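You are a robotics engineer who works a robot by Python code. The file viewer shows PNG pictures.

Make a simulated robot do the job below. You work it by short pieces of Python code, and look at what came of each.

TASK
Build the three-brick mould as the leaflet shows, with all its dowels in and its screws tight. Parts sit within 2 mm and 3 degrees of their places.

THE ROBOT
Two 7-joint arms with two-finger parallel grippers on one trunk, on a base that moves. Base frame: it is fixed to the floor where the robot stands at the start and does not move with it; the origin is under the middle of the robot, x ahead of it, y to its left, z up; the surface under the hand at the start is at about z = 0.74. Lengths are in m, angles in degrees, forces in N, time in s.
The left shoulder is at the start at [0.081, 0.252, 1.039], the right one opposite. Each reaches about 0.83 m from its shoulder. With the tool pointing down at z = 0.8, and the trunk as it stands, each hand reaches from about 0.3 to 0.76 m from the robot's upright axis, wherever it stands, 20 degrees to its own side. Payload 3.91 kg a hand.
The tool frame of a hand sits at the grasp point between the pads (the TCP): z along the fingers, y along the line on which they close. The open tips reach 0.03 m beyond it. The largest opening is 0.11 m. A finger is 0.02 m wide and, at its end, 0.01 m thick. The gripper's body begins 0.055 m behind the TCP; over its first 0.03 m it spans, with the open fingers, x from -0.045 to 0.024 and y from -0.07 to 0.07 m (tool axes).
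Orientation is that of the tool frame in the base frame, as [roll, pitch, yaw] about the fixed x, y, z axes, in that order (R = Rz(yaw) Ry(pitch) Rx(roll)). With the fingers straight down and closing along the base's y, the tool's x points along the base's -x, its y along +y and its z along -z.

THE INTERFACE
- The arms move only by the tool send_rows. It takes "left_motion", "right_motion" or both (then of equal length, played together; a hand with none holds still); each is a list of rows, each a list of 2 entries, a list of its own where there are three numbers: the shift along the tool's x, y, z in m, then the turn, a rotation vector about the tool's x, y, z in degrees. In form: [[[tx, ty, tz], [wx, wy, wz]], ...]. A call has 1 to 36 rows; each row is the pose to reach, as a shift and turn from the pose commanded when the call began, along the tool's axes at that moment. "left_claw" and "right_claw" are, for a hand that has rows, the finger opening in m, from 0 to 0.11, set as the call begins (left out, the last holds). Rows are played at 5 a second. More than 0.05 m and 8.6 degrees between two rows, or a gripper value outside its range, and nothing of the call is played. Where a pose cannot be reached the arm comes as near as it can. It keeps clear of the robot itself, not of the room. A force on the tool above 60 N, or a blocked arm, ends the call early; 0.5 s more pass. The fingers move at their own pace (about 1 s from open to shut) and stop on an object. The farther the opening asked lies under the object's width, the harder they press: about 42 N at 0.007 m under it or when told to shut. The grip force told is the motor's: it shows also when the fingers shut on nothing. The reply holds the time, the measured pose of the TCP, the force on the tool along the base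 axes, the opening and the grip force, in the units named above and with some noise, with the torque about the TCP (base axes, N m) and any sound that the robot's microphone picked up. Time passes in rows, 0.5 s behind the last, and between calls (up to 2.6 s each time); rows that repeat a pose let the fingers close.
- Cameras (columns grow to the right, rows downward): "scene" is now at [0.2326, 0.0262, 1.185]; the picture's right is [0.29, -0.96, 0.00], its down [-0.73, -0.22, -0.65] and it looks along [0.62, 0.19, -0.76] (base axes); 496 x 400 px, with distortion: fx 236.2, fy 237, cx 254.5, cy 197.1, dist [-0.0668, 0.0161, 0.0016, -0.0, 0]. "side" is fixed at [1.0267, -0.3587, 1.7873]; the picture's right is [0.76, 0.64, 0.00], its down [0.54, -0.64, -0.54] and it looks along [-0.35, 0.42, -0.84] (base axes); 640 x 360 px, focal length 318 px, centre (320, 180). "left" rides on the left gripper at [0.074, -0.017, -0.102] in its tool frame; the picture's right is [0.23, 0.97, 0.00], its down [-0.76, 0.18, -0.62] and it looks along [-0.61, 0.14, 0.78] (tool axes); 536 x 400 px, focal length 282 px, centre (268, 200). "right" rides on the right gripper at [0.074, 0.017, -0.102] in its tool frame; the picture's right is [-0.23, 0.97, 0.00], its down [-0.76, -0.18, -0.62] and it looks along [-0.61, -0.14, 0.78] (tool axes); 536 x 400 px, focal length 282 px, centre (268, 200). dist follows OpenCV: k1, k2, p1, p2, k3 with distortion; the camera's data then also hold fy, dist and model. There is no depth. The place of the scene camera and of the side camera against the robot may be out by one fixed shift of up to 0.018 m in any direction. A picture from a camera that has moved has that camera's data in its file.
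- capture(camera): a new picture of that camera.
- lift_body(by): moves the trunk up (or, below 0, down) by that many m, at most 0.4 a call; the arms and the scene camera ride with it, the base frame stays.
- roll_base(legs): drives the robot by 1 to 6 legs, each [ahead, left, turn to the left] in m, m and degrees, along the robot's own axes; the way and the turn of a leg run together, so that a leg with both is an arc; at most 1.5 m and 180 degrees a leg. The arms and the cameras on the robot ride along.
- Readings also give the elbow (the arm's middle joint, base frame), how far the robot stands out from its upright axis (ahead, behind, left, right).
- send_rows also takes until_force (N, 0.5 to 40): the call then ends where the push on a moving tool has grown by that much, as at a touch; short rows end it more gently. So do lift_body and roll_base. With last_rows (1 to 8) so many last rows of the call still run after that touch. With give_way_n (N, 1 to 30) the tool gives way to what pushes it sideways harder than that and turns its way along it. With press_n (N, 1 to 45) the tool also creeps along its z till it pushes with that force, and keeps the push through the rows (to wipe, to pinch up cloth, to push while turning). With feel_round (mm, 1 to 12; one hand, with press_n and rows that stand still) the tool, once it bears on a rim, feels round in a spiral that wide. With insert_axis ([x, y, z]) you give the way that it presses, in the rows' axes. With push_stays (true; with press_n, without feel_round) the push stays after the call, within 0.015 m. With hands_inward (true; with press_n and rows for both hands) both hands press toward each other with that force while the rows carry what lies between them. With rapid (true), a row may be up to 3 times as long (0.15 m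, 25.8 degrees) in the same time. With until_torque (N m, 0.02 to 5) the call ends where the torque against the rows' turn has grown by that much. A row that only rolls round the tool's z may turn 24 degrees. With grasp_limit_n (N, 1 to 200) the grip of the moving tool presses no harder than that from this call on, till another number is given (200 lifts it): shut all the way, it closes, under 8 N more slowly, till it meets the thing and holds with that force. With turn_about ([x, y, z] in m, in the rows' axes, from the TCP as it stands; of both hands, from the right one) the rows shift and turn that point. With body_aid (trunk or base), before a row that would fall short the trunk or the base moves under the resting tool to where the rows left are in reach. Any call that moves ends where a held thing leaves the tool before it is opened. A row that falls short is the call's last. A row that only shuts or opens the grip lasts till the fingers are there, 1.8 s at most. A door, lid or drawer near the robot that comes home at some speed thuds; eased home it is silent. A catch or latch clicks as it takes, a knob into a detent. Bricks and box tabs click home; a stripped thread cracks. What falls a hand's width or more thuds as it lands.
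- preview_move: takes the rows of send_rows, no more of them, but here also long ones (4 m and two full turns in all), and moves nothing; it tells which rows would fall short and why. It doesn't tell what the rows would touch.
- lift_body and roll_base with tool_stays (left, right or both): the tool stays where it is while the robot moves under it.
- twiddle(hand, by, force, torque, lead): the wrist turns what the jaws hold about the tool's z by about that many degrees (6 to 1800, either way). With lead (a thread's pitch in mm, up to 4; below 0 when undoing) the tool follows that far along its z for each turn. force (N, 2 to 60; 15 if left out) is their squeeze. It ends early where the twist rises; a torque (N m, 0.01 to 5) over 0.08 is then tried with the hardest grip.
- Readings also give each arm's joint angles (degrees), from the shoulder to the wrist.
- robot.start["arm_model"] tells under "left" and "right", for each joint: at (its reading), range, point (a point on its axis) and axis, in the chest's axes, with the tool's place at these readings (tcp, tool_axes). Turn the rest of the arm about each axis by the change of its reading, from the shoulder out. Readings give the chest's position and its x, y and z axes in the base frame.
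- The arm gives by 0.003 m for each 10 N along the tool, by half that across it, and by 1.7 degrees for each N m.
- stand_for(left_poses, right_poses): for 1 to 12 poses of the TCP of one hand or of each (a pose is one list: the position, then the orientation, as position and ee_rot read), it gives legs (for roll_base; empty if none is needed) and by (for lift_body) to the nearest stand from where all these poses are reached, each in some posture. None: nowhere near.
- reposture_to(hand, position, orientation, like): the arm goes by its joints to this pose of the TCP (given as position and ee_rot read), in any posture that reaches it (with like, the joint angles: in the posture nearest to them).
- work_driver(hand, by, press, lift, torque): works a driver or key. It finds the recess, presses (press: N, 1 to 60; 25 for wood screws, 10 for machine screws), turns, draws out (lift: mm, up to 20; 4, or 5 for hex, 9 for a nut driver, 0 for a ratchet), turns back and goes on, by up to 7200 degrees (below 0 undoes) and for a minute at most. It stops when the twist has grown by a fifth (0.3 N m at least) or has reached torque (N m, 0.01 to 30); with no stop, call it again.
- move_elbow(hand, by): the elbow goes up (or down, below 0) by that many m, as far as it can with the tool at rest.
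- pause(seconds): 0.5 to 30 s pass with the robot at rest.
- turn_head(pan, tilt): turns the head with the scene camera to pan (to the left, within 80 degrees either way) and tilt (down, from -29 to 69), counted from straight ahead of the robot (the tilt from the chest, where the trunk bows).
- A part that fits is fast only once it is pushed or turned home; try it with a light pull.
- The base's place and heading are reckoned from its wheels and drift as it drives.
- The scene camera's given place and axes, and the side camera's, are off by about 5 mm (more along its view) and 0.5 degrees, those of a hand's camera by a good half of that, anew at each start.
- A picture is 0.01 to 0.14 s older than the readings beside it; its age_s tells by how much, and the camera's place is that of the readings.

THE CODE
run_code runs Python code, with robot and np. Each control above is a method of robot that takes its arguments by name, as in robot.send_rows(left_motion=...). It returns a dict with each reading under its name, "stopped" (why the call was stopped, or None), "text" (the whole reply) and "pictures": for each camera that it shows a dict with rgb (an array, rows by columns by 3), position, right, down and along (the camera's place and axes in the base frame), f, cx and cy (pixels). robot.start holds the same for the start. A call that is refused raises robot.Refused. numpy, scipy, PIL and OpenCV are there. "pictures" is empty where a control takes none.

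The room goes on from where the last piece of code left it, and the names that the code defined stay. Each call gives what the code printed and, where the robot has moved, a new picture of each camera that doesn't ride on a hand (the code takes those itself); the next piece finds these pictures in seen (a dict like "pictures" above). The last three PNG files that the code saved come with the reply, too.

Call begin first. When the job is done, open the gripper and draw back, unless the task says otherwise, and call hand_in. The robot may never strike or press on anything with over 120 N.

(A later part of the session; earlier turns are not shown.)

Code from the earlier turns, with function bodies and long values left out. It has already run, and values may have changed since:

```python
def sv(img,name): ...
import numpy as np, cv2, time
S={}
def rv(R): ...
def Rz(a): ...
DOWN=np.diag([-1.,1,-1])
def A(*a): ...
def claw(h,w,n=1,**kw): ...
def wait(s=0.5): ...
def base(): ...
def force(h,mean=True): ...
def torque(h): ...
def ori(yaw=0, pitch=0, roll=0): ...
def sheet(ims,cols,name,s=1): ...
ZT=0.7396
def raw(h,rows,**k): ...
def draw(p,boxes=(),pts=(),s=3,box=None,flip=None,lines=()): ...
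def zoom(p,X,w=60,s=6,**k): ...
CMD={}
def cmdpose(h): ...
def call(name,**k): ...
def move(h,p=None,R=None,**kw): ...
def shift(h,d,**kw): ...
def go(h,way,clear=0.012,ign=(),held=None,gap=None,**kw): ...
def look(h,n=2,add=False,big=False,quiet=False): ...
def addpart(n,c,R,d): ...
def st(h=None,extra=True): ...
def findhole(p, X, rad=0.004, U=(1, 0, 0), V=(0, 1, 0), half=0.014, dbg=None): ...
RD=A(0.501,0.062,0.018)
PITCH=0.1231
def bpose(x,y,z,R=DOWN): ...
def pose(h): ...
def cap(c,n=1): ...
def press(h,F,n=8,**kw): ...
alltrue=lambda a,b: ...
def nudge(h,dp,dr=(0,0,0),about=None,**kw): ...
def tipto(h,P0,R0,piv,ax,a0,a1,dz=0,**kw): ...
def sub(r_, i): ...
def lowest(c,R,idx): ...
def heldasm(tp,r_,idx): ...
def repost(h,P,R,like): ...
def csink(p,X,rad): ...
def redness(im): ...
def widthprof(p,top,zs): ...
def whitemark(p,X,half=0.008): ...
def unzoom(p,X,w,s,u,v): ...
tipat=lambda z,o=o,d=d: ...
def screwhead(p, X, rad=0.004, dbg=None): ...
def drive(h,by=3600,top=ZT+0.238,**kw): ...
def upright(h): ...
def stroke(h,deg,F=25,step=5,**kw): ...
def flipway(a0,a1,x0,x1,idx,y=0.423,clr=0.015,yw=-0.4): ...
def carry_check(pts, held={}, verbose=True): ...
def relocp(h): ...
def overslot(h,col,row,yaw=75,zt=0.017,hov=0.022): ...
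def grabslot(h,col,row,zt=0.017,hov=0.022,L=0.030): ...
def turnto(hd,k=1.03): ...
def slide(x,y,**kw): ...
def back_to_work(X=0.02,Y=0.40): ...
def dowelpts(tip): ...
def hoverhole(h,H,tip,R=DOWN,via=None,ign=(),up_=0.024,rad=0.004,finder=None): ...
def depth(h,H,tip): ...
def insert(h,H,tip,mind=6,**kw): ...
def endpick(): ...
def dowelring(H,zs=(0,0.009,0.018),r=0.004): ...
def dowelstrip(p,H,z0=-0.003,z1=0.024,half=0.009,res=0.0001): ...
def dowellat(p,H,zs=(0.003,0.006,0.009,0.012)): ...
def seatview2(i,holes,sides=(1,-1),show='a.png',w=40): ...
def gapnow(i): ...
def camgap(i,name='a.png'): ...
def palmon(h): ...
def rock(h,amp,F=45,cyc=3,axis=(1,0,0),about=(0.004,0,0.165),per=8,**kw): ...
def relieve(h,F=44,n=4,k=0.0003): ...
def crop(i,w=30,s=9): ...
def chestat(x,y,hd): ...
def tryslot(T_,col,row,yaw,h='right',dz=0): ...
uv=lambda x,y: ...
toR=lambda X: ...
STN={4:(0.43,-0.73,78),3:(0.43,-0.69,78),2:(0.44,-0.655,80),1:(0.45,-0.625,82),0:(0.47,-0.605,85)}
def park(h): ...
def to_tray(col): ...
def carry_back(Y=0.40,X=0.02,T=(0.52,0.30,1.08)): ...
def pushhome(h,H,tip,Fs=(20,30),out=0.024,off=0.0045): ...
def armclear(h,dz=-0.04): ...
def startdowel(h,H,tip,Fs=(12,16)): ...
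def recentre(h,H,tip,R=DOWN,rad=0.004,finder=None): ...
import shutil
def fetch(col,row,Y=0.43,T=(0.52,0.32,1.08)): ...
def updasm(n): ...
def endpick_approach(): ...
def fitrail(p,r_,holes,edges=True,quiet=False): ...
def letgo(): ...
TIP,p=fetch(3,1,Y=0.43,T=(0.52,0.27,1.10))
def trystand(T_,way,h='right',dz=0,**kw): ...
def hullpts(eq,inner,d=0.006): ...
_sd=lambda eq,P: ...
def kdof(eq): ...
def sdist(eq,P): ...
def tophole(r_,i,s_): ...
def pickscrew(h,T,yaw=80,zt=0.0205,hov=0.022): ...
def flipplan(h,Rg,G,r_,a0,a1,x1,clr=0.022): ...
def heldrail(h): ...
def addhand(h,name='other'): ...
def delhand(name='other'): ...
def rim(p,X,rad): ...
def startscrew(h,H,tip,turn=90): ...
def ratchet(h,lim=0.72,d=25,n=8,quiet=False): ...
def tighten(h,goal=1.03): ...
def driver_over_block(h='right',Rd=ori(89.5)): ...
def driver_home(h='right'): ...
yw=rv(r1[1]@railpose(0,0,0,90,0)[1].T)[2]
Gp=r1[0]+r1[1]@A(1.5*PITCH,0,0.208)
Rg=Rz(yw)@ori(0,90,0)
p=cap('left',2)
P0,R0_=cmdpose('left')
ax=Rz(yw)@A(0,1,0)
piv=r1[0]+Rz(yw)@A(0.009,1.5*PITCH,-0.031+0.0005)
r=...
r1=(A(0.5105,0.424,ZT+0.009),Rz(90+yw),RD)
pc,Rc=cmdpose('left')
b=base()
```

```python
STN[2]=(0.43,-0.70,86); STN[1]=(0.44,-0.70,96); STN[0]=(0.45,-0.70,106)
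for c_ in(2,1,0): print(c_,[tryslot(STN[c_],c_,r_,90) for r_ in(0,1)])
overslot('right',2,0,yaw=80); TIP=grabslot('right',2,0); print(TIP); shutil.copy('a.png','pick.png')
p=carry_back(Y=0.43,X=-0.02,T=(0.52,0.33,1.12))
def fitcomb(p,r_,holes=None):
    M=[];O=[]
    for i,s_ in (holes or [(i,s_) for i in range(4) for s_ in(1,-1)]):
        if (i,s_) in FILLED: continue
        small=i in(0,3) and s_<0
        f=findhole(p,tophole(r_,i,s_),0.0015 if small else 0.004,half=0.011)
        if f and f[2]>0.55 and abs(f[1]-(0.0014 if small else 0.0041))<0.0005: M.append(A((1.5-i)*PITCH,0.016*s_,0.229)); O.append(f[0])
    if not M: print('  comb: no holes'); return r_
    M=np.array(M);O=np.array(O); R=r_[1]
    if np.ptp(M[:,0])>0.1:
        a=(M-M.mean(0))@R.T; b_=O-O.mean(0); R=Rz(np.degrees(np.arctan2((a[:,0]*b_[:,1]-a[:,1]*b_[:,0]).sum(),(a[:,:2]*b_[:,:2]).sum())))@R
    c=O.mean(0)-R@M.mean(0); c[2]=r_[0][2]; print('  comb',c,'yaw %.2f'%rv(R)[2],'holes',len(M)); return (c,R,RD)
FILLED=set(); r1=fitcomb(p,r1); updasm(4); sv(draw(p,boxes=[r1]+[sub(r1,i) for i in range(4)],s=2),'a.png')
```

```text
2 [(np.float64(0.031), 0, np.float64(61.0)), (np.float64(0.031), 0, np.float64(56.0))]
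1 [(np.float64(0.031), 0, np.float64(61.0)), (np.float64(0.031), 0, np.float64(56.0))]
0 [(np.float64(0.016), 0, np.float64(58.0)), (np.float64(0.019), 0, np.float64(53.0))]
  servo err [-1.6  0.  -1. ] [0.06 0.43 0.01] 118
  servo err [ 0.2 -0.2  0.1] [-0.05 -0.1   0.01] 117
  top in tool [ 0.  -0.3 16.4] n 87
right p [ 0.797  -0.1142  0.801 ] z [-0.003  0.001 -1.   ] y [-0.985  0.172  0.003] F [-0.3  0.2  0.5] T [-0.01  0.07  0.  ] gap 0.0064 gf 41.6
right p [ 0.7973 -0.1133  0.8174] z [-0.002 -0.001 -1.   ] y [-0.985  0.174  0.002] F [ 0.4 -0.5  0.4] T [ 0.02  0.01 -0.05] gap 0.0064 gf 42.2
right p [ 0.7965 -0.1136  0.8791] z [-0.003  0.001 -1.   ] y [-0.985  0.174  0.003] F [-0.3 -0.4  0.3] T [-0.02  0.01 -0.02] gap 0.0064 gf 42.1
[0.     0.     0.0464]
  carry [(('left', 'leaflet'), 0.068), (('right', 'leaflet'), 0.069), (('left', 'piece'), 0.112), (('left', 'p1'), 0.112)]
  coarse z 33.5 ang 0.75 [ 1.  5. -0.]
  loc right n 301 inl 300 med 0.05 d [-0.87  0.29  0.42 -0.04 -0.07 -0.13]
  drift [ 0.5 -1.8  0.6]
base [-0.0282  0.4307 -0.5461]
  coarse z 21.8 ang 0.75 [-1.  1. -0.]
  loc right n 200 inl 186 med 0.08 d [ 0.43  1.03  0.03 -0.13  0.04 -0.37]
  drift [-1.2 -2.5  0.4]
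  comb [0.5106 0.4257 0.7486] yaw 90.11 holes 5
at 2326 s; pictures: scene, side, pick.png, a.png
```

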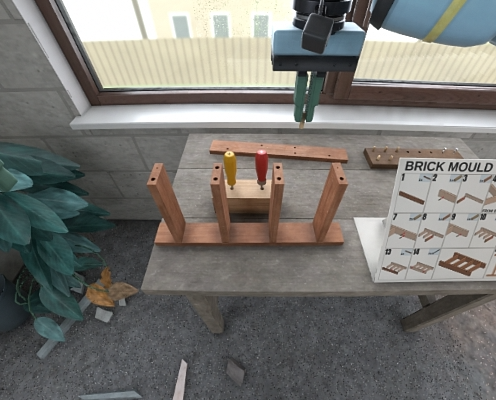

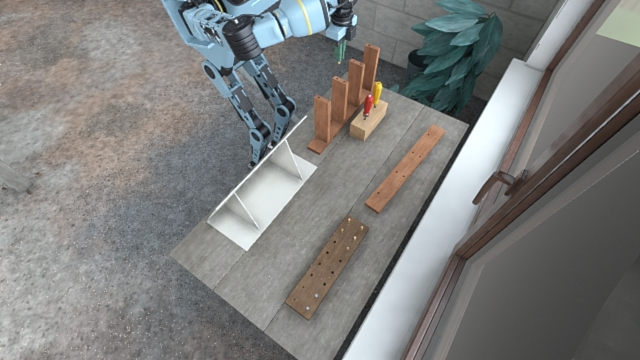

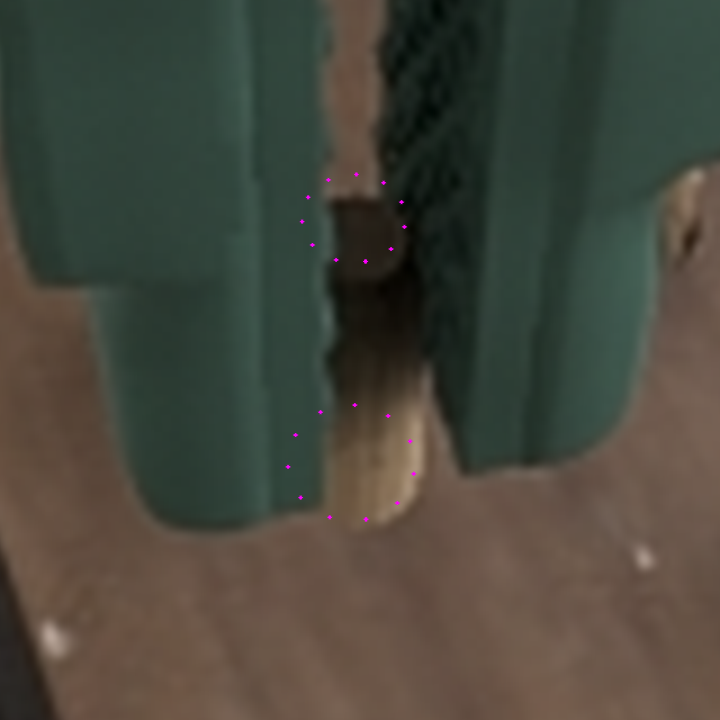

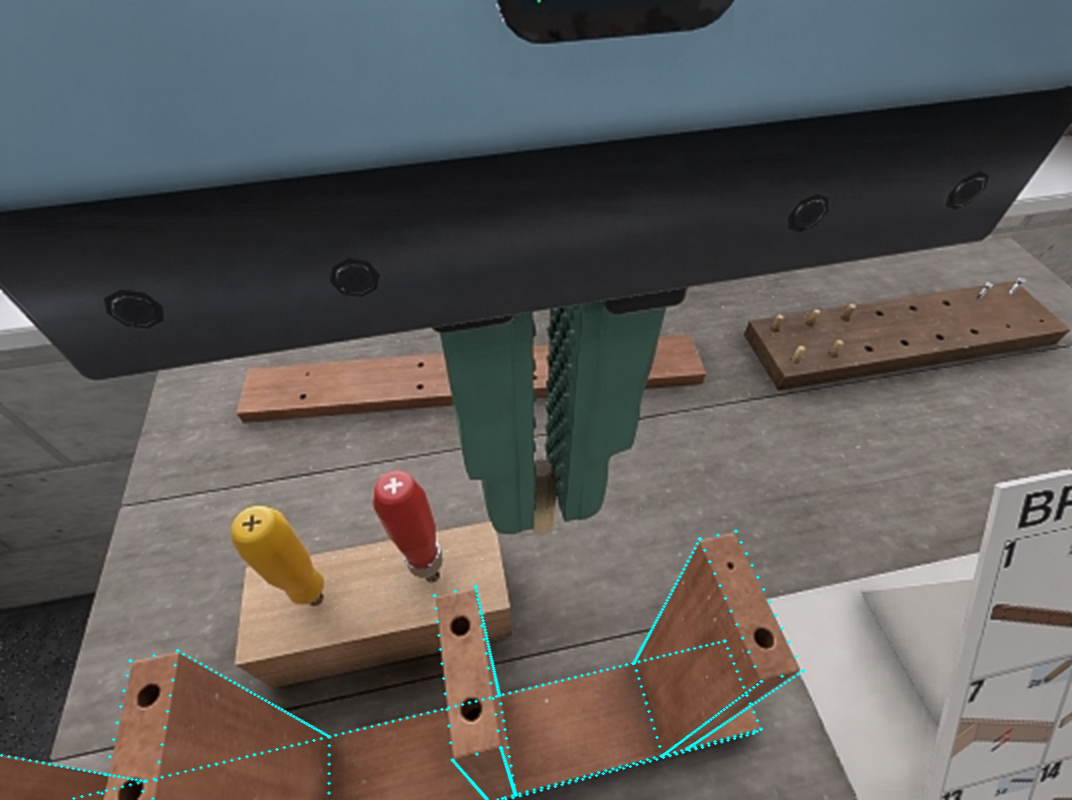

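```python
TIP=A(0.0006,0,0.0466)
assert carry_check([(-0.03,0.43,20)])>0.04
turnto(20); print(base())
go('right',[(A(0.50,0.50,1.10),ori(0))]); p=look('right',2)
b0=base(); 
try: relocp('right')
except Exception as ex: print(ex)
p=cap('right',2); r1=fitcomb(p,r1); updasm(4)
H=hoverhole('right',tophole(r1,0,1),TIP); st('right')
```

```text
carry [(('left', 'piece'), 0.112), (('right', 'piece'), 0.114), (('right', 'p1'), 0.114), (('right', 'p2'), 0.114)]
[-0.0269  0.4308 19.6092]
  loc right n 166 inl 158 med 0.05 d [-0.07 -2.4   1.34 -0.01 -0.04  0.04]
  coarse z 27.7 ang 0.00 [ 1. -3. -0.]
  loc right n 167 inl 156 med 0.06 d [-1.03  0.66  1.37 -0.02 -0.03  0.04]
  drift [ 0.  -2.7  0. ]
  comb [0.5104 0.4256 0.7486] yaw 90.12 holes 7
  hole [0.4941 0.6102 0.9776] d 8.2 q 0.87 hole-tip [  1.2  -1.1 -23. ] tilt [0.13 0.08 0.01]
  hole [0.4947 0.6096 0.9776] d 8.3 q 0.87 hole-tip [  1.5  -1.3 -21.5] tilt [ 0.11 -0.01 -0.12]
  e [ 1.35 -1.17]
  hole [0.4943 0.6091 0.9776] d 8.2 q 0.87 hole-tip [  0.   -0.6 -21.2] tilt [ 0.1  -0.   -0.04]
  hole [0.4956 0.6084 0.9776] d 8.3 q 0.87 hole-tip [  0.6  -0.6 -21.1] tilt [ 0.02 -0.06 -0.04]
  hole [0.4939 0.6089 0.9776] d 8.3 q 0.87 hole-tip [  0.4  -0.3 -21.3] tilt [ 0.21 -0.11  0.02]
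  e [ 0.33 -0.49]
right p [0.4949 0.6097 1.0458] z [-0.    -0.003 -1.   ] y [ 0.001  1.    -0.003] F [ 0.9 -0.5  0.2] T [ 0.03 -0.03  0.  ] gap 0.0064 gf 42.1
    q [124.7, 6.9, -90.3, 70.0, 98.7, -94.1, 83.0] elbow [0.427 0.311 1.208]
at 2334 s; pictures: scene, side, a.png
```

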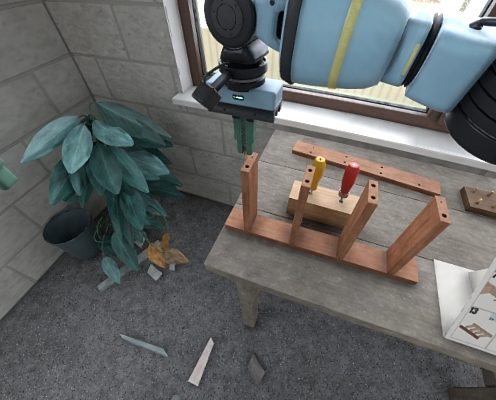

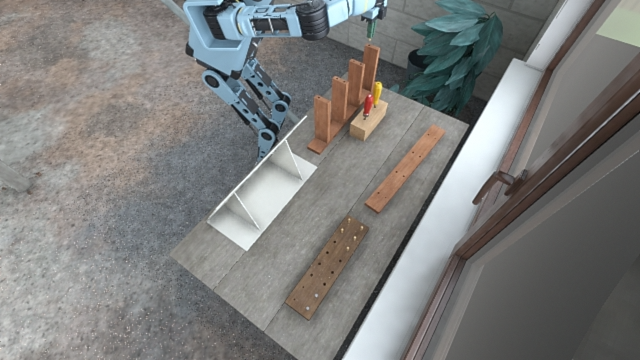

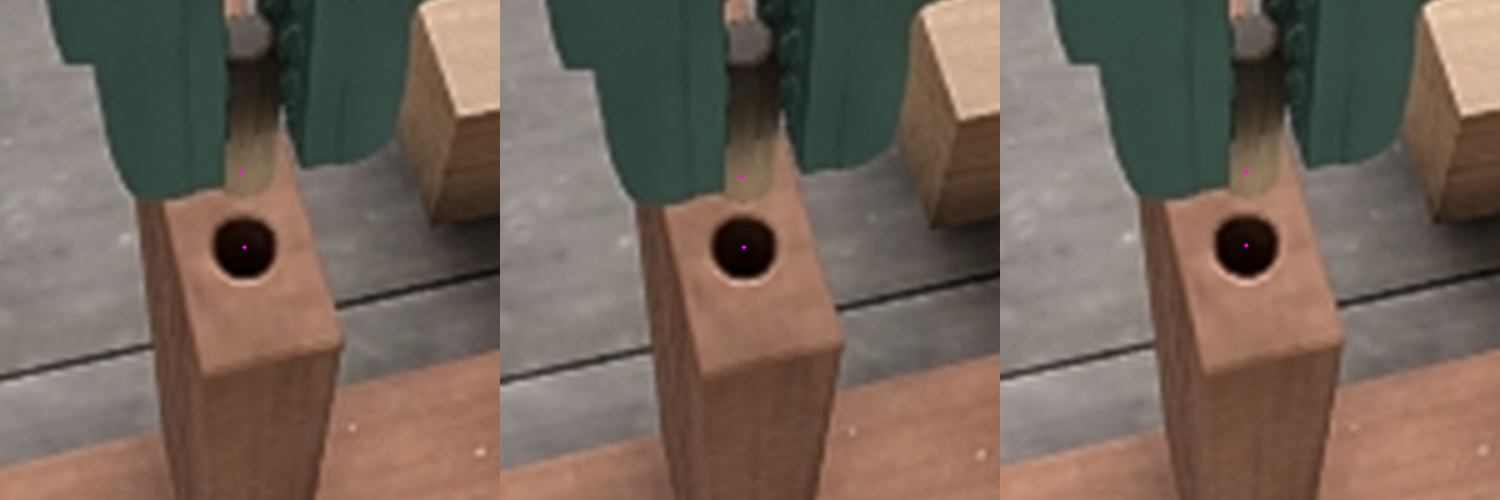

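```python
def palmpush(h,H,tip,Fs=(20,30,38,44),dx=0.0):
    d0=depth(h,H,tip); press(h,2,4); claw(h,0.05,2); CMD[h]=None; wait(0.5)
    pc,Rc=cmdpose(h); so=lambda:round((pose(h)[0][2]+0.0555-H[2])*1000,1)
    r=move(h,A(pc[0]+dx,pc[1],H[2]-0.0555+0.036),Rc,step=0.008,until_force=4)
    if r['stopped']: st(h); raise RuntimeError('touched early')
    r=move(h,A(pc[0]+dx,pc[1],H[2]-0.0555+0.006),Rc,step=0.0015,until_force=4); print('  touch: stands out',so())
    if not r['stopped']: raise RuntimeError('no touch')
    for F in Fs:
        r=press(h,F,8); print('  push',F,'stands out',so(),'F',force(h).round(1))
        if r['stopped']: raise RuntimeError('push amiss')
    press(h,4,8); print('  eased: stands out',so(),'F',force(h).round(1)); CMD[h]=None
    shift(h,[0,0,0.012],step=0.004); shift(h,[0,0,0.11],step=0.015,hold=1)
    p=cap(h,2); sv(zoom(p,H,50,7,pts=[H,H+A(0,0,0.010)]),'a.png')
startdowel('right',H,TIP); assert depth('right',H,TIP)>6
palmpush('right',H,TIP)
```

```text
stopped: stopped in row 9 (right hand): the force on the tool changed by as much as was asked
  touch depth 4.0 F [0.1 1.3 0.6]
  press 12 depth 6.0 F [ 0.4 -0.9  9.9] gap 0.0064
  press 16 depth 9.5 F [-1.8 -1.9 14.7] gap 0.0064
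  stopped: stopped in row 13 (right hand): the force on the tool changed by as much as was asked
  touch: stands out 19.4
  push 20 stands out 18.0 F [ 0.9 -0.4 17.2]
  push 30 stands out 14.2 F [ 1.5 -0.3 26.9]
  push 38 stands out 11.2 F [ 1.1 -2.3 35.5]
  push 44 stands out 8.5 F [-0.1 -3.2 42.2]
  eased: stands out 9.9 F [-0.3 -1.   9.6]
  !! right off its aim by [-1.2  0.3 -3. ] 0.4 F [-0.5  0.   0.1]
at 2362 s; pictures: scene, side, a.png
```

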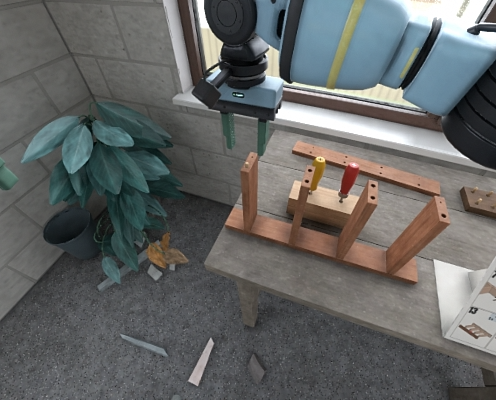

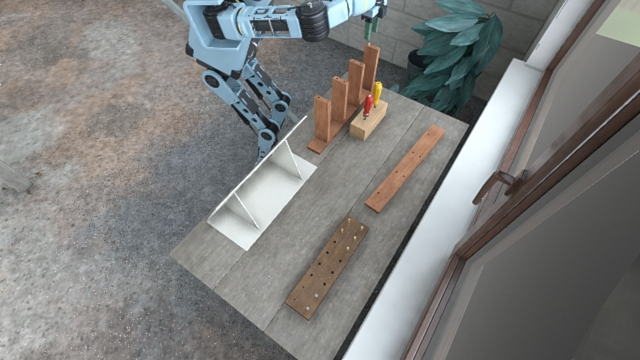

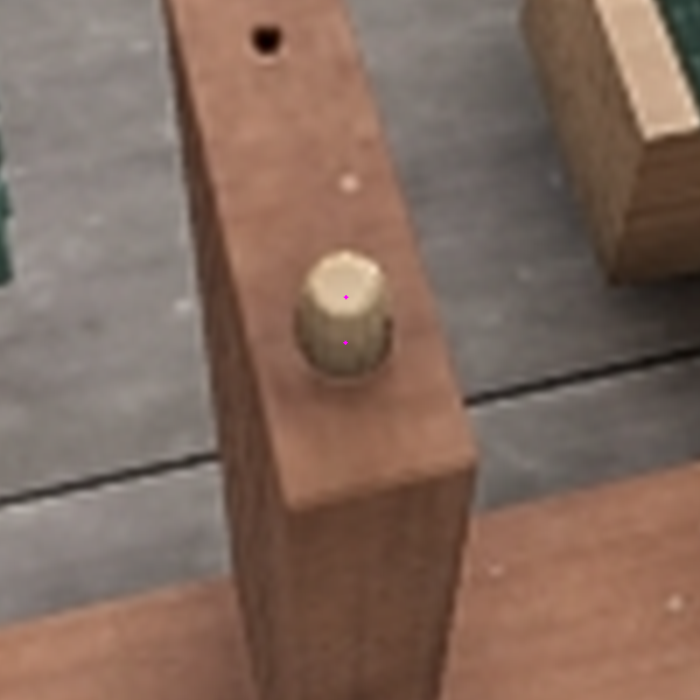

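```python
h='right'; pc,Rc=cmdpose(h); so=lambda:round((pose(h)[0][2]+0.0555-H[2])*1000,1)
move(h,A(pc[0],pc[1],H[2]-0.0555+0.02),DOWN,step=0.012)
r=move(h,A(pc[0],pc[1],H[2]-0.0555+0.004),DOWN,step=0.0015,until_force=4); print(so())
ims=[]
def snap(): 
    p=cap(h,2); ims.append(p); print(so(),force(h).round(1))
press(h,30,8); snap(); press(h,45,10); snap(); press(h,45,6); snap()
for k in range(2):
    r=raw(h,[[[0,0,0.0006],[0,0,0]],[[0,0,0.0012],[0,0,0]]]+[[[0,0,0.0012],[0,0,0]]]*3) if False else call('send_rows',right_motion=[[[0,0,0.0006],[0,0,0]],[[0,0,0.0012],[0,0,0]]]+[[[0,0,0.0012],[0,0,0]]]*3)
    snap()
    if force(h)[2]>50: break
press(h,30,6); snap()
sheet([draw(q_,s=2,box=(200,60,340,260)) for q_ in ims],len(ims),'a.png')
```

```text
stopped: stopped in row 9 (right hand): the force on the tool changed by as much as was asked
10.6
10.1 [ 0.8 -1.8 24.1]
10.1 [ 0.6 -4.3 43. ]
10.2 [ 1.  -3.7 44.8]
10.2 [ 2.  -4.5 47.3]
10.2 [ 1.6 -3.5 49.8]
10.2 [ 0.6 -3.6 33. ]
at 2375 s; pictures: scene, side, a.png
```

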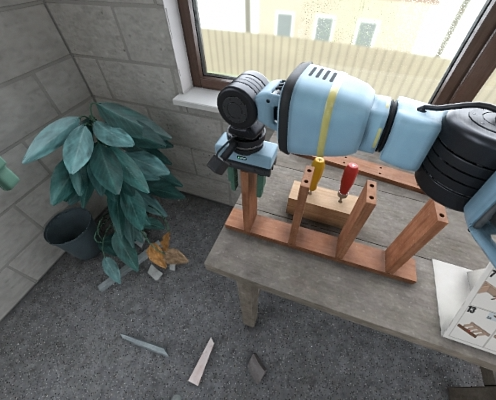

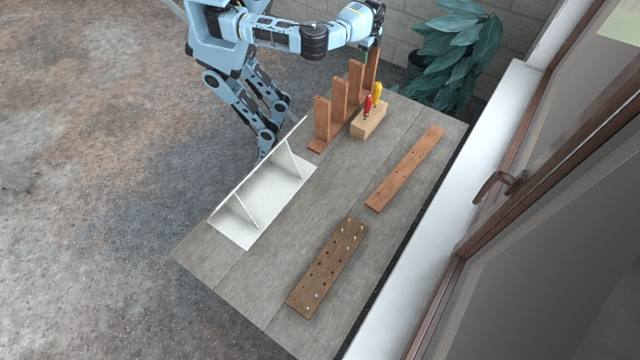

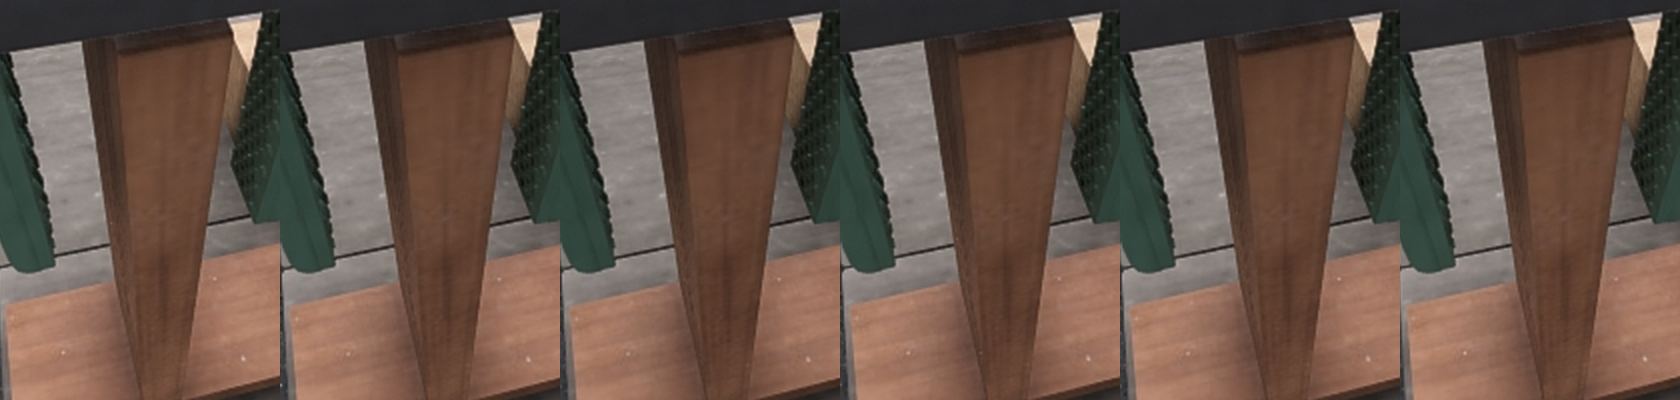

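```python
press(h,4,8); CMD[h]=None; shift(h,[0,0,0.012],step=0.004); shift(h,[0,0,0.12],step=0.015,hold=1)
FILLED.add((0,1))
def updasm(n):
    addpart('r1',*r1)
    for i in range(n):
        c,R,d=sub(r1,i); ex=0.011 if any(k[0]==i for k in FILLED) else 0
        addpart('piece' if i==0 else 'p%d'%i,c+A(0,0,ex/2),R,d+A(ex,0,0))
updasm(4)
def to_tray(col):
    X,Y,hd=STN[col]; park('right')
    if abs(base()[2])>3: assert carry_check([(base()[0],base()[1],0)])>0.04; turnto(0)
    assert carry_check([(0.04,-0.26,0),(0.08,-0.75,0),(0.08,-0.75,hd),(X,-0.75,hd),(X,Y,hd)])>0.04
    slide(0.04,-0.26); relocp('right'); slide(0.08,-0.75); turnto(hd); slide(X,-0.75)
    go('right',[(A(0.72,-0.24,1.10),ori(85))]); relocp('right')
    if Y>-0.73: turnto(hd); slide(X,Y); relocp('right')
    print('base',base())
def fetch(col,row,Y=0.43,X=-0.02,T=(0.52,0.33,1.12),yaw=85):
    to_tray(col); overslot('right',col,row,yaw=yaw); tip=grabslot('right',col,row); print('tip',tip); shutil.copy('a.png','pick.png')
    assert 0.005<S['right_finger_gap']<0.008
    return tip+A(0.0003,0,0),carry_back(Y=Y,X=X,T=T)
TIP,p=fetch(2,1); r1=fitcomb(p,r1); updasm(4)
H=hoverhole('right',tophole(r1,1,-1),TIP,via=[(A(0.52,0.47,1.11),DOWN)]); st('right')
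```

```text
!! right off its aim by [ 0.1  0.9 -4.6] 0.2 F [-0.3 -0.4  0.5]
  carry [(('right', 'piece'), 0.1), (('left', 'piece'), 0.102), (('right', 'p1'), 0.111), (('right', 'p2'), 0.111)]
  carry [(('right', 'leaflet'), 0.067), (('left', 'leaflet'), 0.067), (('left', 'piece'), 0.101), (('right', 'p2'), 0.111)]
  coarse z 32.1 ang 0.75 [ 4. 14. -0.]
  loc right n 317 inl 300 med 0.06 d [-1.6   0.18 -0.03 -0.01 -0.11 -0.33]
  drift [3.2 8.9 0.4]
  coarse z 34.4 ang 0.00 [-3.  2. -0.]
  loc right n 326 inl 322 med 0.04 d [ 0.1   0.11 -0.96 -0.   -0.01 -0.19]
  drift [-4.6  3.1 -0.2]
  coarse z 34.9 ang 0.00 [ 1.  1. -0.]
  loc right n 322 inl 316 med 0.04 d [-0.08 -1.13  0.46  0.16  0.02 -0.1 ]
  drift [-0.   0.4 -0.1]
base [ 0.4285 -0.7004 85.9352]
  !! right off its aim by [-1.  -1.6 -2.7] 0.3 F [-0.3  0.4 -0.6]
  servo err [-1.6 -1.4 -1.7] [-0.22 -0.32  0.12] 82
  servo err [-0.4 -0.3 -0.7] [-0.13 -0.16 -0.01] 83
  top in tool [ 0.1 -0.2 17.2] n 63
right p [ 0.8475 -0.1122  0.801 ] z [ 0.004  0.001 -1.   ] y [-0.996  0.087 -0.003] F [-0.3 -0.1  0.4] T [0.03 0.05 0.04] gap 0.0058 gf 42.3
right p [ 0.8474 -0.1131  0.8184] z [ 0.004  0.001 -1.   ] y [-0.996  0.088 -0.003] F [-0.5 -0.6  0.5] T [0.03 0.02 0.  ] gap 0.0058 gf 42.0
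right p [ 0.848  -0.1133  0.8795] z [ 0.005 -0.    -1.   ] y [-0.996  0.088 -0.005] F [0.2 0.3 0.2] T [ 0.01  0.02 -0.01] gap 0.0058 gf 41.5
tip [0.0001 0.     0.0472]
  carry [(('left', 'leaflet'), 0.068), (('right', 'leaflet'), 0.069), (('left', 'piece'), 0.101), (('left', 'p1'), 0.112)]
  coarse z 32.4 ang 0.75 [-2.  1. -0.]
  loc right n 305 inl 304 med 0.05 d [ 1.02  0.09 -1.31 -0.02 -0.01  0.31]
  drift [ -1.3 -10.2   1.1]
base [-0.0247  0.4374 -0.4331]
  coarse z 22.2 ang 0.75 [ 2. -5. -0.]
  loc right n 209 inl 197 med 0.08 d [-2.01  1.1   0.78 -0.15 -0.22 -0.29]
  drift [-0.8 -9.1  0.5]
  comb [0.5107 0.4259 0.7486] yaw 90.08 holes 5
  hole [0.5256 0.4875 0.9776] d 8.1 q 0.87 hole-tip [  0.6  -0.1 -23.8] tilt [-0.01 -0.06  0.14]
  hole [0.5266 0.4864 0.9776] d 8.1 q 0.87 hole-tip [  0.2  -0.1 -20.9] tilt [ 0.09 -0.01  0.26]
  e [ 0.41 -0.1 ]
  hole [0.5257 0.4879 0.9776] d 8.2 q 0.87 hole-tip [ -0.5  -0.1 -22.1] tilt [-0.01 -0.11  0.14]
  hole [0.5256 0.4871 0.9776] d 8.2 q 0.87 hole-tip [ -0.5  -0.2 -19.4] tilt [ 0.04 -0.09  0.21]
  hole [0.5268 0.4866 0.9776] d 8.2 q 0.86 hole-tip [ -0.4  -0.2 -22. ] tilt [ 0.11 -0.07  0.18]
  e [-0.44 -0.15]
right p [0.5263 0.4868 1.0462] z [-0.002  0.    -1.   ] y [0.001 1.    0.   ] F [ 0.2 -0.7 -0.4] T [ 0.01  0.01 -0.01] gap 0.0058 gf 41.8
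    q [120.5, -4.1, -86.7, 58.2, 94.1, -95.8, 62.8] elbow [0.359 0.227 1.202]
at 2447 s; pictures: scene, side, pick.png, a.png
```

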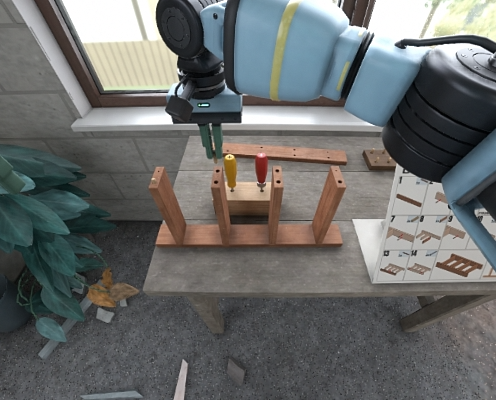

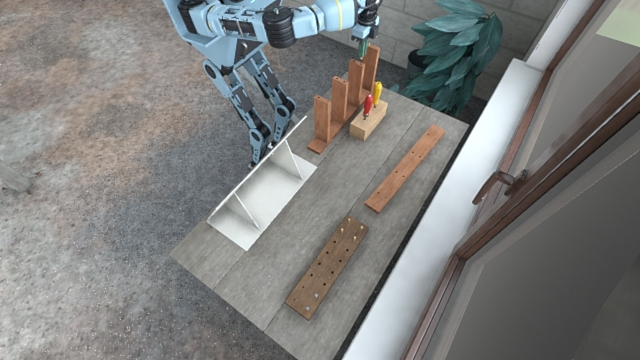

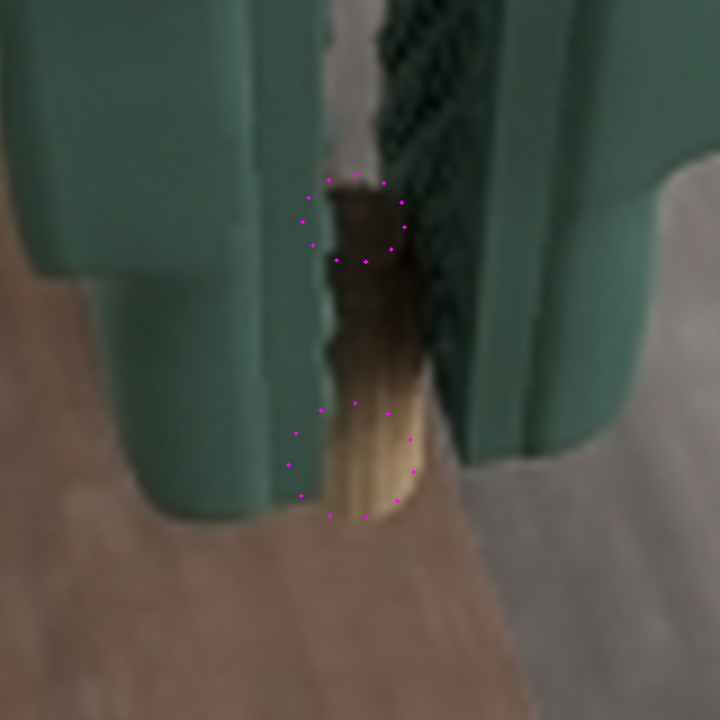

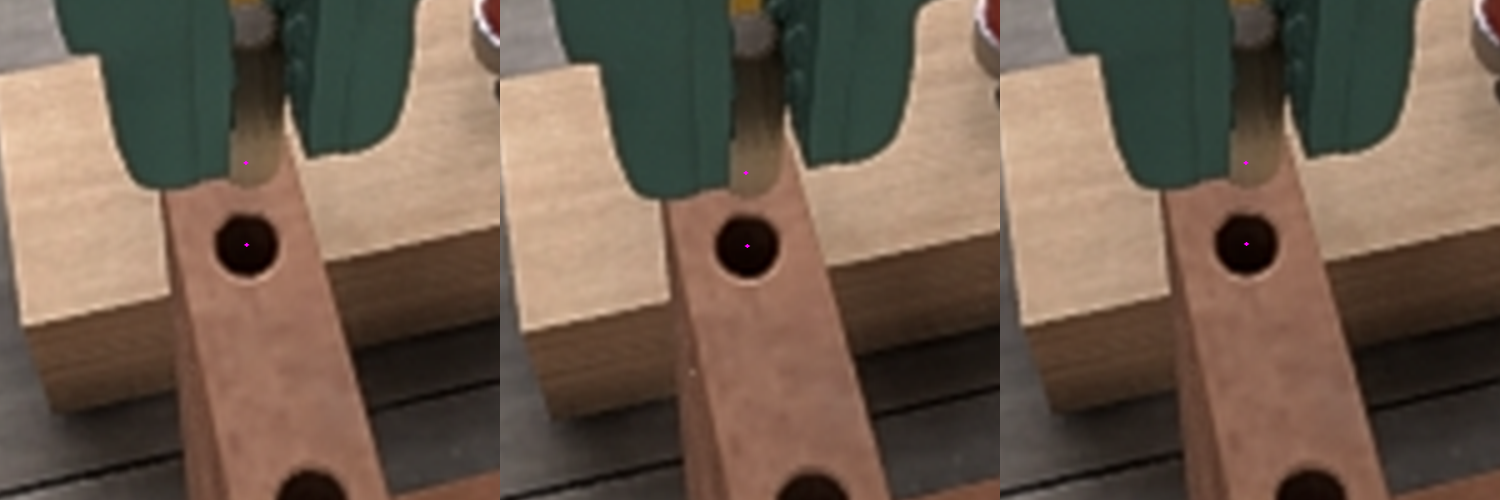

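```python
def topinsert(i,s_):
    startdowel('right',H,TIP); assert depth('right',H,TIP)>6
    palmpush('right',H,TIP,Fs=(20,34,45,45)); shutil.copy('a.png','done.png'); FILLED.add((i,s_)); updasm(4)
topinsert(1,-1)
TIP,p=fetch(1,0,yaw=90); r1=fitcomb(p,r1); updasm(4)
H=hoverhole('right',tophole(r1,1,1),TIP,via=[(A(0.50,0.47,1.11),DOWN)]); st('right')
```

```text
stopped: stopped in row 9 (right hand): the force on the tool changed by as much as was asked
  touch depth 4.0 F [-1.5  0.6 -1.2]
  press 12 depth 12.9 F [-1.9 -0.7  8.6] gap 0.0058
  stopped: stopped in row 13 (right hand): the force on the tool changed by as much as was asked
  touch: stands out 22.4
  push 20 stands out 18.3 F [ 2.1 -1.  16. ]
  push 34 stands out 13.4 F [ 1.5 -1.5 29.1]
  push 45 stands out 10.3 F [ 1.2 -2.7 41.6]
  push 45 stands out 10.3 F [ 1.4 -2.8 45.1]
  eased: stands out 10.4 F [-0.2 -1.2  9.8]
  !! right off its aim by [ 1.4 -0.7 -2.9] 0.1 F [0.1 0.4 0.1]
  carry [(('right', 'leaflet'), 0.067), (('left', 'leaflet'), 0.068), (('left', 'piece'), 0.101), (('left', 'p1'), 0.101)]
  coarse z 31.8 ang 0.75 [ 5. 11. -0.]
  loc right n 303 inl 289 med 0.06 d [-1.12  0.98 -1.31 -0.   -0.08 -0.35]
  drift [4.7 6.9 0.4]
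  !! right off its aim by [-3.3 -0.6  1.1] 0.1 F [0.  0.  0.5]
  coarse z 33.1 ang 0.00 [-6. -3. -0.]
  loc right n 333 inl 328 med 0.05 d [-0.32  1.56 -2.27 -0.11 -0.1  -0.25]
  drift [-8.5 -0.3 -0.2]
  coarse z 34.7 ang 0.00 [-1.  1. -0.]
  loc right n 324 inl 320 med 0.04 d [ 0.43 -0.45 -0.28  0.04  0.02  0.  ]
  drift [-0.6  0.5  0. ]
base [ 0.4364 -0.6969 96.0985]
  servo err [-2.7 -0.8 -0.1] [0.22 0.   0.21] 120
  servo err [-0.2 -0.3 -0.6] [-0.27  0.32 -0.14] 119
  top in tool [ 0.6  0.4 17.7] n 92
right p [ 0.7972 -0.0683  0.802 ] z [ 0.005  0.004 -1.   ] y [-1.    -0.003 -0.005] F [ 0.1 -0.2 -0.1] T [ 0.   -0.02  0.  ] gap 0.0061 gf 41.9
right p [ 0.7973 -0.0681  0.8177] z [ 0.005  0.003 -1.   ] y [-1.    -0.002 -0.005] F [ 1.   1.  -0.4] T [-0.01 -0.02 -0.02] gap 0.0061 gf 41.4
right p [ 0.7951 -0.0665  0.8794] z [ 0.005  0.003 -1.   ] y [-1.    -0.002 -0.005] F [-0.2 -0.2  0.4] T [ 0.01  0.   -0.01] gap 0.0061 gf 42.3
tip [0.0006 0.     0.0477]
  carry [(('left', 'leaflet'), 0.068), (('right', 'leaflet'), 0.069), (('left', 'piece'), 0.101), (('left', 'p1'), 0.101)]
  coarse z 32.1 ang 1.50 [-2.  8. -0.]
  loc right n 316 inl 316 med 0.06 d [-0.85  1.88 -0.28 -0.13 -0.01 -0.4 ]
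  drift [-1.6 -3.1  1.1]
base [-0.0259  0.4375 -0.8402]
  coarse z 24.1 ang 0.75 [ 4. -1. -0.]
  loc right n 214 inl 201 med 0.08 d [-1.06  1.1   1.04 -0.13 -0.08 -0.06]
  drift [ 1.8 -7.3  0.7]
  comb [0.5112 0.426  0.7486] yaw 89.96 holes 4
  hole [0.4941 0.4882 0.9776] d 8.2 q 0.86 hole-tip [ -1.   -1.2 -23.1] tilt [ 0.09 -0.15  0.09]
  hole [0.4954 0.4883 0.9776] d 8.3 q 0.87 hole-tip [ -0.9  -1.3 -21.9] tilt [0.1  0.03 0.07]
  e [-0.97 -1.28]
  hole [0.4948 0.4872 0.9776] d 8.3 q 0.86 hole-tip [  0.2  -0.2 -22.4] tilt [ 0.21 -0.05  0.07]
  hole [0.4943 0.4886 0.9776] d 8.3 q 0.86 hole-tip [  0.4  -0.4 -20.7] tilt [ 0.2  -0.09 -0.04]
  hole [0.494  0.4877 0.9776] d 8.2 q 0.87 hole-tip [ -0.4  -0.1 -20.8] tilt [ 0.11 -0.1   0.06]
  e [ 0.05 -0.25]
right p [0.4955 0.4879 1.0472] z [-0.003 -0.003 -1.   ] y [ 0.001  1.    -0.003] F [0.1 0.  0.1] T [0.01 0.02 0.01] gap 0.0061 gf 41.8
    q [123.3, -0.6, -88.7, 68.5, 97.7, -94.5, 69.7] elbow [0.363 0.215 1.209]
at 2540 s; pictures: scene, side, done.png, pick.png, a.png
```

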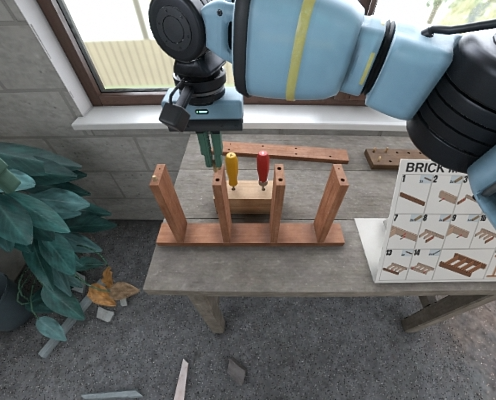

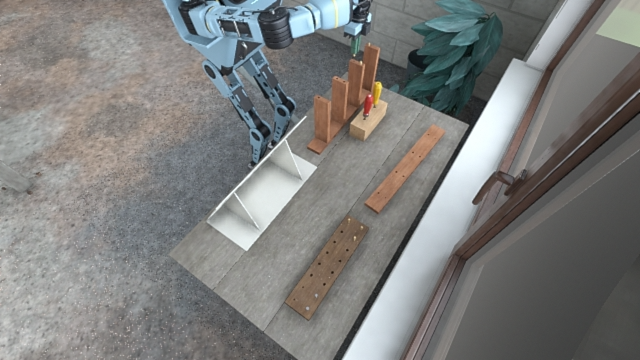

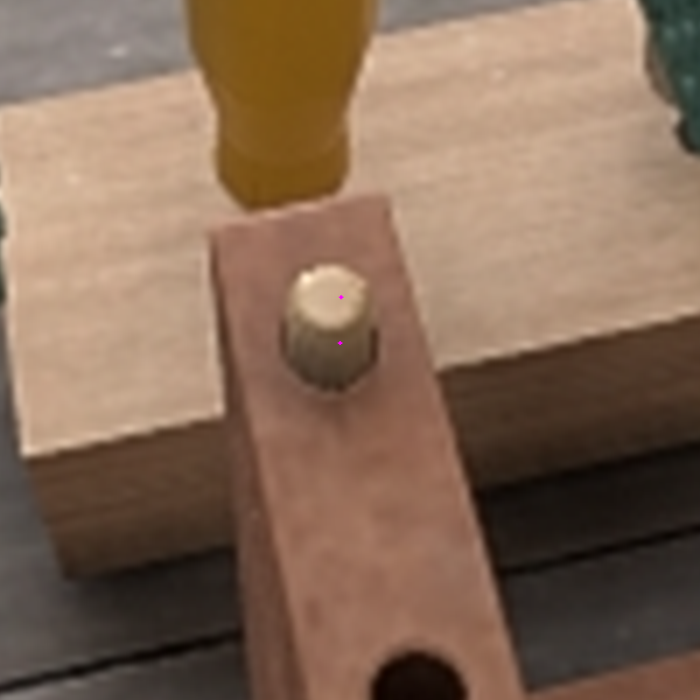

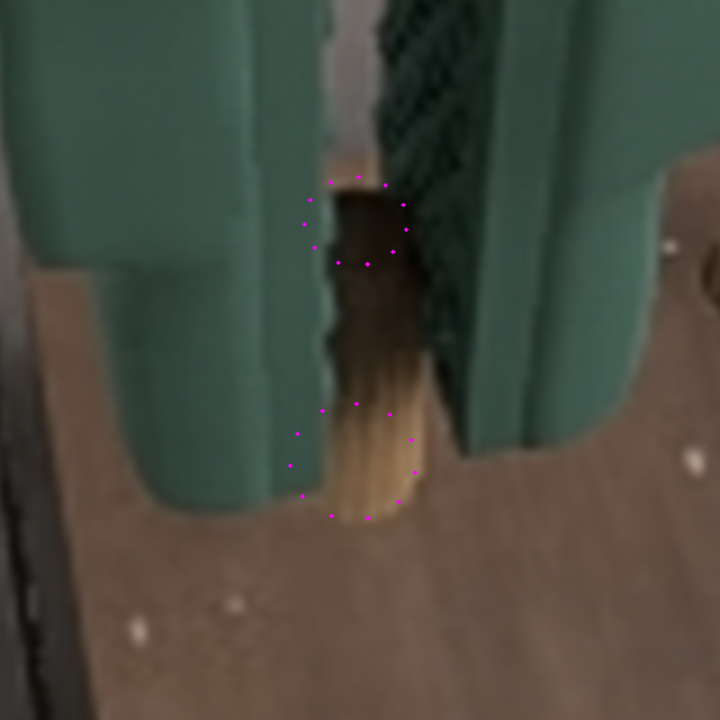

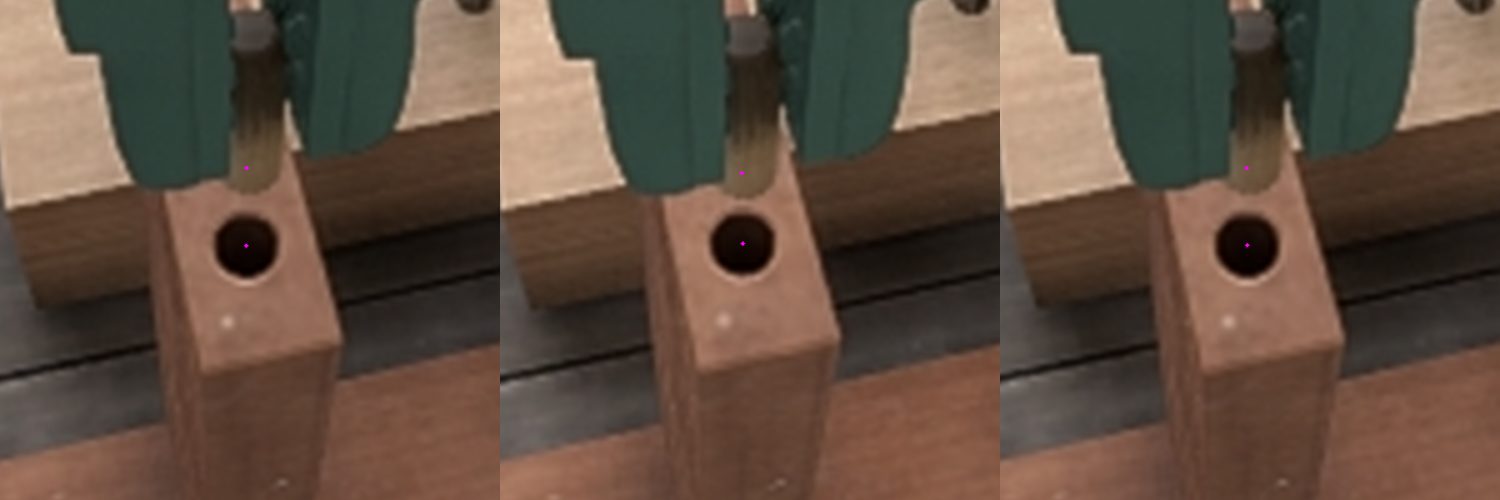

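```python
topinsert(1,1)
TIP,p=fetch(1,1,Y=0.40,yaw=90); r1=fitcomb(p,r1); updasm(4)
H=hoverhole('right',tophole(r1,2,-1),TIP); st('right')
```

```text
stopped: stopped in row 9 (right hand): the force on the tool changed by as much as was asked
  touch depth 4.8 F [ 1.1 -0.4  0.2]
  press 12 depth 10.9 F [-1.  -0.9  9.3] gap 0.0061
  stopped: stopped in row 12 (right hand): the force on the tool changed by as much as was asked
  touch: stands out 22.4
  push 20 stands out 19.3 F [-1.7 -0.9 16.7]
  push 34 stands out 13.2 F [-6.2 -3.5 29.4]
  push 45 stands out 10.1 F [-6.8 -3.7 41.3]
  stopped: stopped in row 5 (right hand): the force on the tool passed its limit at 114 N (the readings are from after the stop); the commanded pose is now the measured one
  push 45 stands out 9.5 F [-6.9 -1.  45.4]
Traceback (most recent call last):
  File "code228", line 1, in <module>
    topinsert(1,1)
    ~~~~~~~~~^^^^^
  File "code227", line 3, in topinsert
    palmpush('right',H,TIP,Fs=(20,34,45,45)); shutil.copy('a.png','done.png'); FILLED.add((i,s_)); updasm(4)
    ~~~~~~~~^^^^^^^^^^^^^^^^^^^^^^^^^^^^^^^^
  File "code224", line 10, in palmpush
    if r['stopped']: raise RuntimeError('push amiss')
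                     ^^^^^^^^^^^^^^^^^^^^^^^^^^^^^^^^
RuntimeError: push amiss
at 2561 s; hardest force stop 114 N; pictures: scene, side, a.png
```

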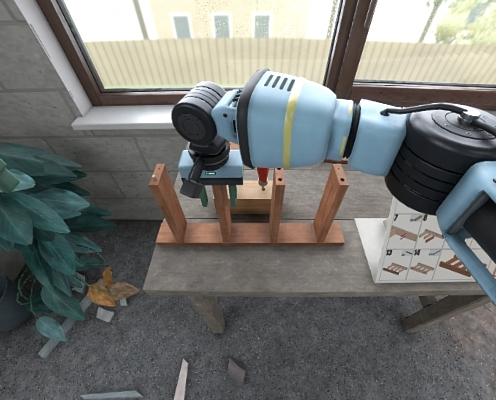

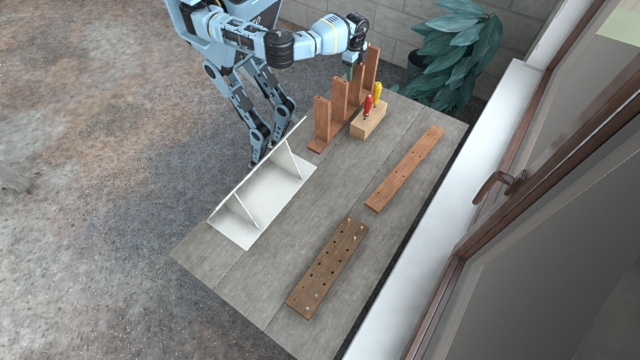

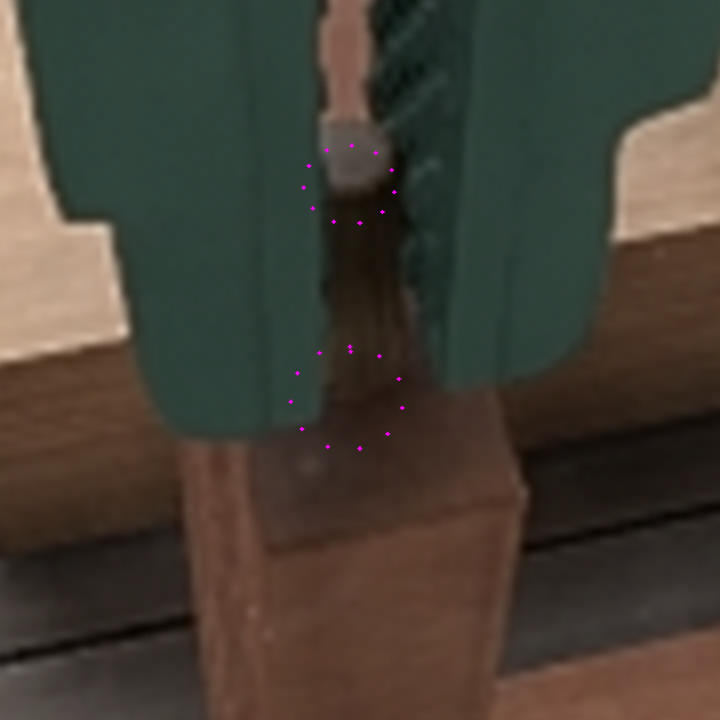

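```python
h='right'
r=call('send_rows',right_motion=[[[0,0,-0.008],[0,0,0]],[[0,0,-0.016],[0,0,0]],[[0,0,-0.022],[0,0,0]],[[0,0,-0.022],[0,0,0]]]); CMD[h]=None; print(r['stopped']); st(h,False)
shift(h,[0,0,0.11],step=0.015,hold=1); FILLED.add((1,1)); 
p=cap(h,3); r1=fitcomb(p,r1); updasm(4)
sv(zoom(p,tophole(r1,1,0),60,6,pts=[tophole(r1,1,s_)+A(0,0,z) for s_ in(1,-1) for z in(0,0.010)]),'a.png'); print(S['text'])
```

```text
None
right p [0.4954 0.4925 0.9526] z [ 0.028  0.011 -1.   ] y [-0.003  1.     0.01 ] F [ 0.6 -0.2  0.8] T [0.03 0.04 0.  ] gap 0.0503 gf 0.0
  comb [0.5103 0.4276 0.7486] yaw 89.95 holes 3
clock: 2564.3
left_position: [0.561, 0.645, 1.1196]
left_ee_rot: [179.6, 0.1, 169.7]
left_force: [-0.8, 0.6, -0.4]
left_torque: [0.03, 0.0, -0.01]
left_finger_gap: 0.0497
left_grip_force: 0.0
left_joint angles: [128.0, 67.2, -77.2, 118.3, 106.9, -109.4, 54.7]
left_elbow: [0.4152, 0.8915, 1.2]
right_position: [0.6309, 0.3581, 1.062]
right_ee_rot: [179.4, 1.6, 169.5]
right_force: [-0.5, 0.1, 0.4]
right_torque: [0.0, 0.01, 0.01]
right_finger_gap: 0.0503
right_grip_force: 0.1
right_joint angles: [122.6, -0.9, -84.5, 69.1, 94.3, -96.9, 70.5]
right_elbow: [0.452, 0.1077, 1.206]
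right joints allow a turn about the tool's z of: [100.0, -240.0]
trunk travel left (down, up): [-0.421, 0.094]
robot x, y, heading: [0.1116, 0.3912, -10.8]
stands out: [0.564, 0.282, 0.619, 0.308]
chest position: [0.149, 0.3852, 1.1658]
chest axes: [[0.8937, -0.1652, -0.4172], [0.1818, 0.9833, 0.0], [0.4102, -0.0758, 0.9088]]
head pan, tilt: [0.0, 50.0]
stops so far: 4, the hardest at 114 N
at 2564 s; pictures: scene, side, a.png
```

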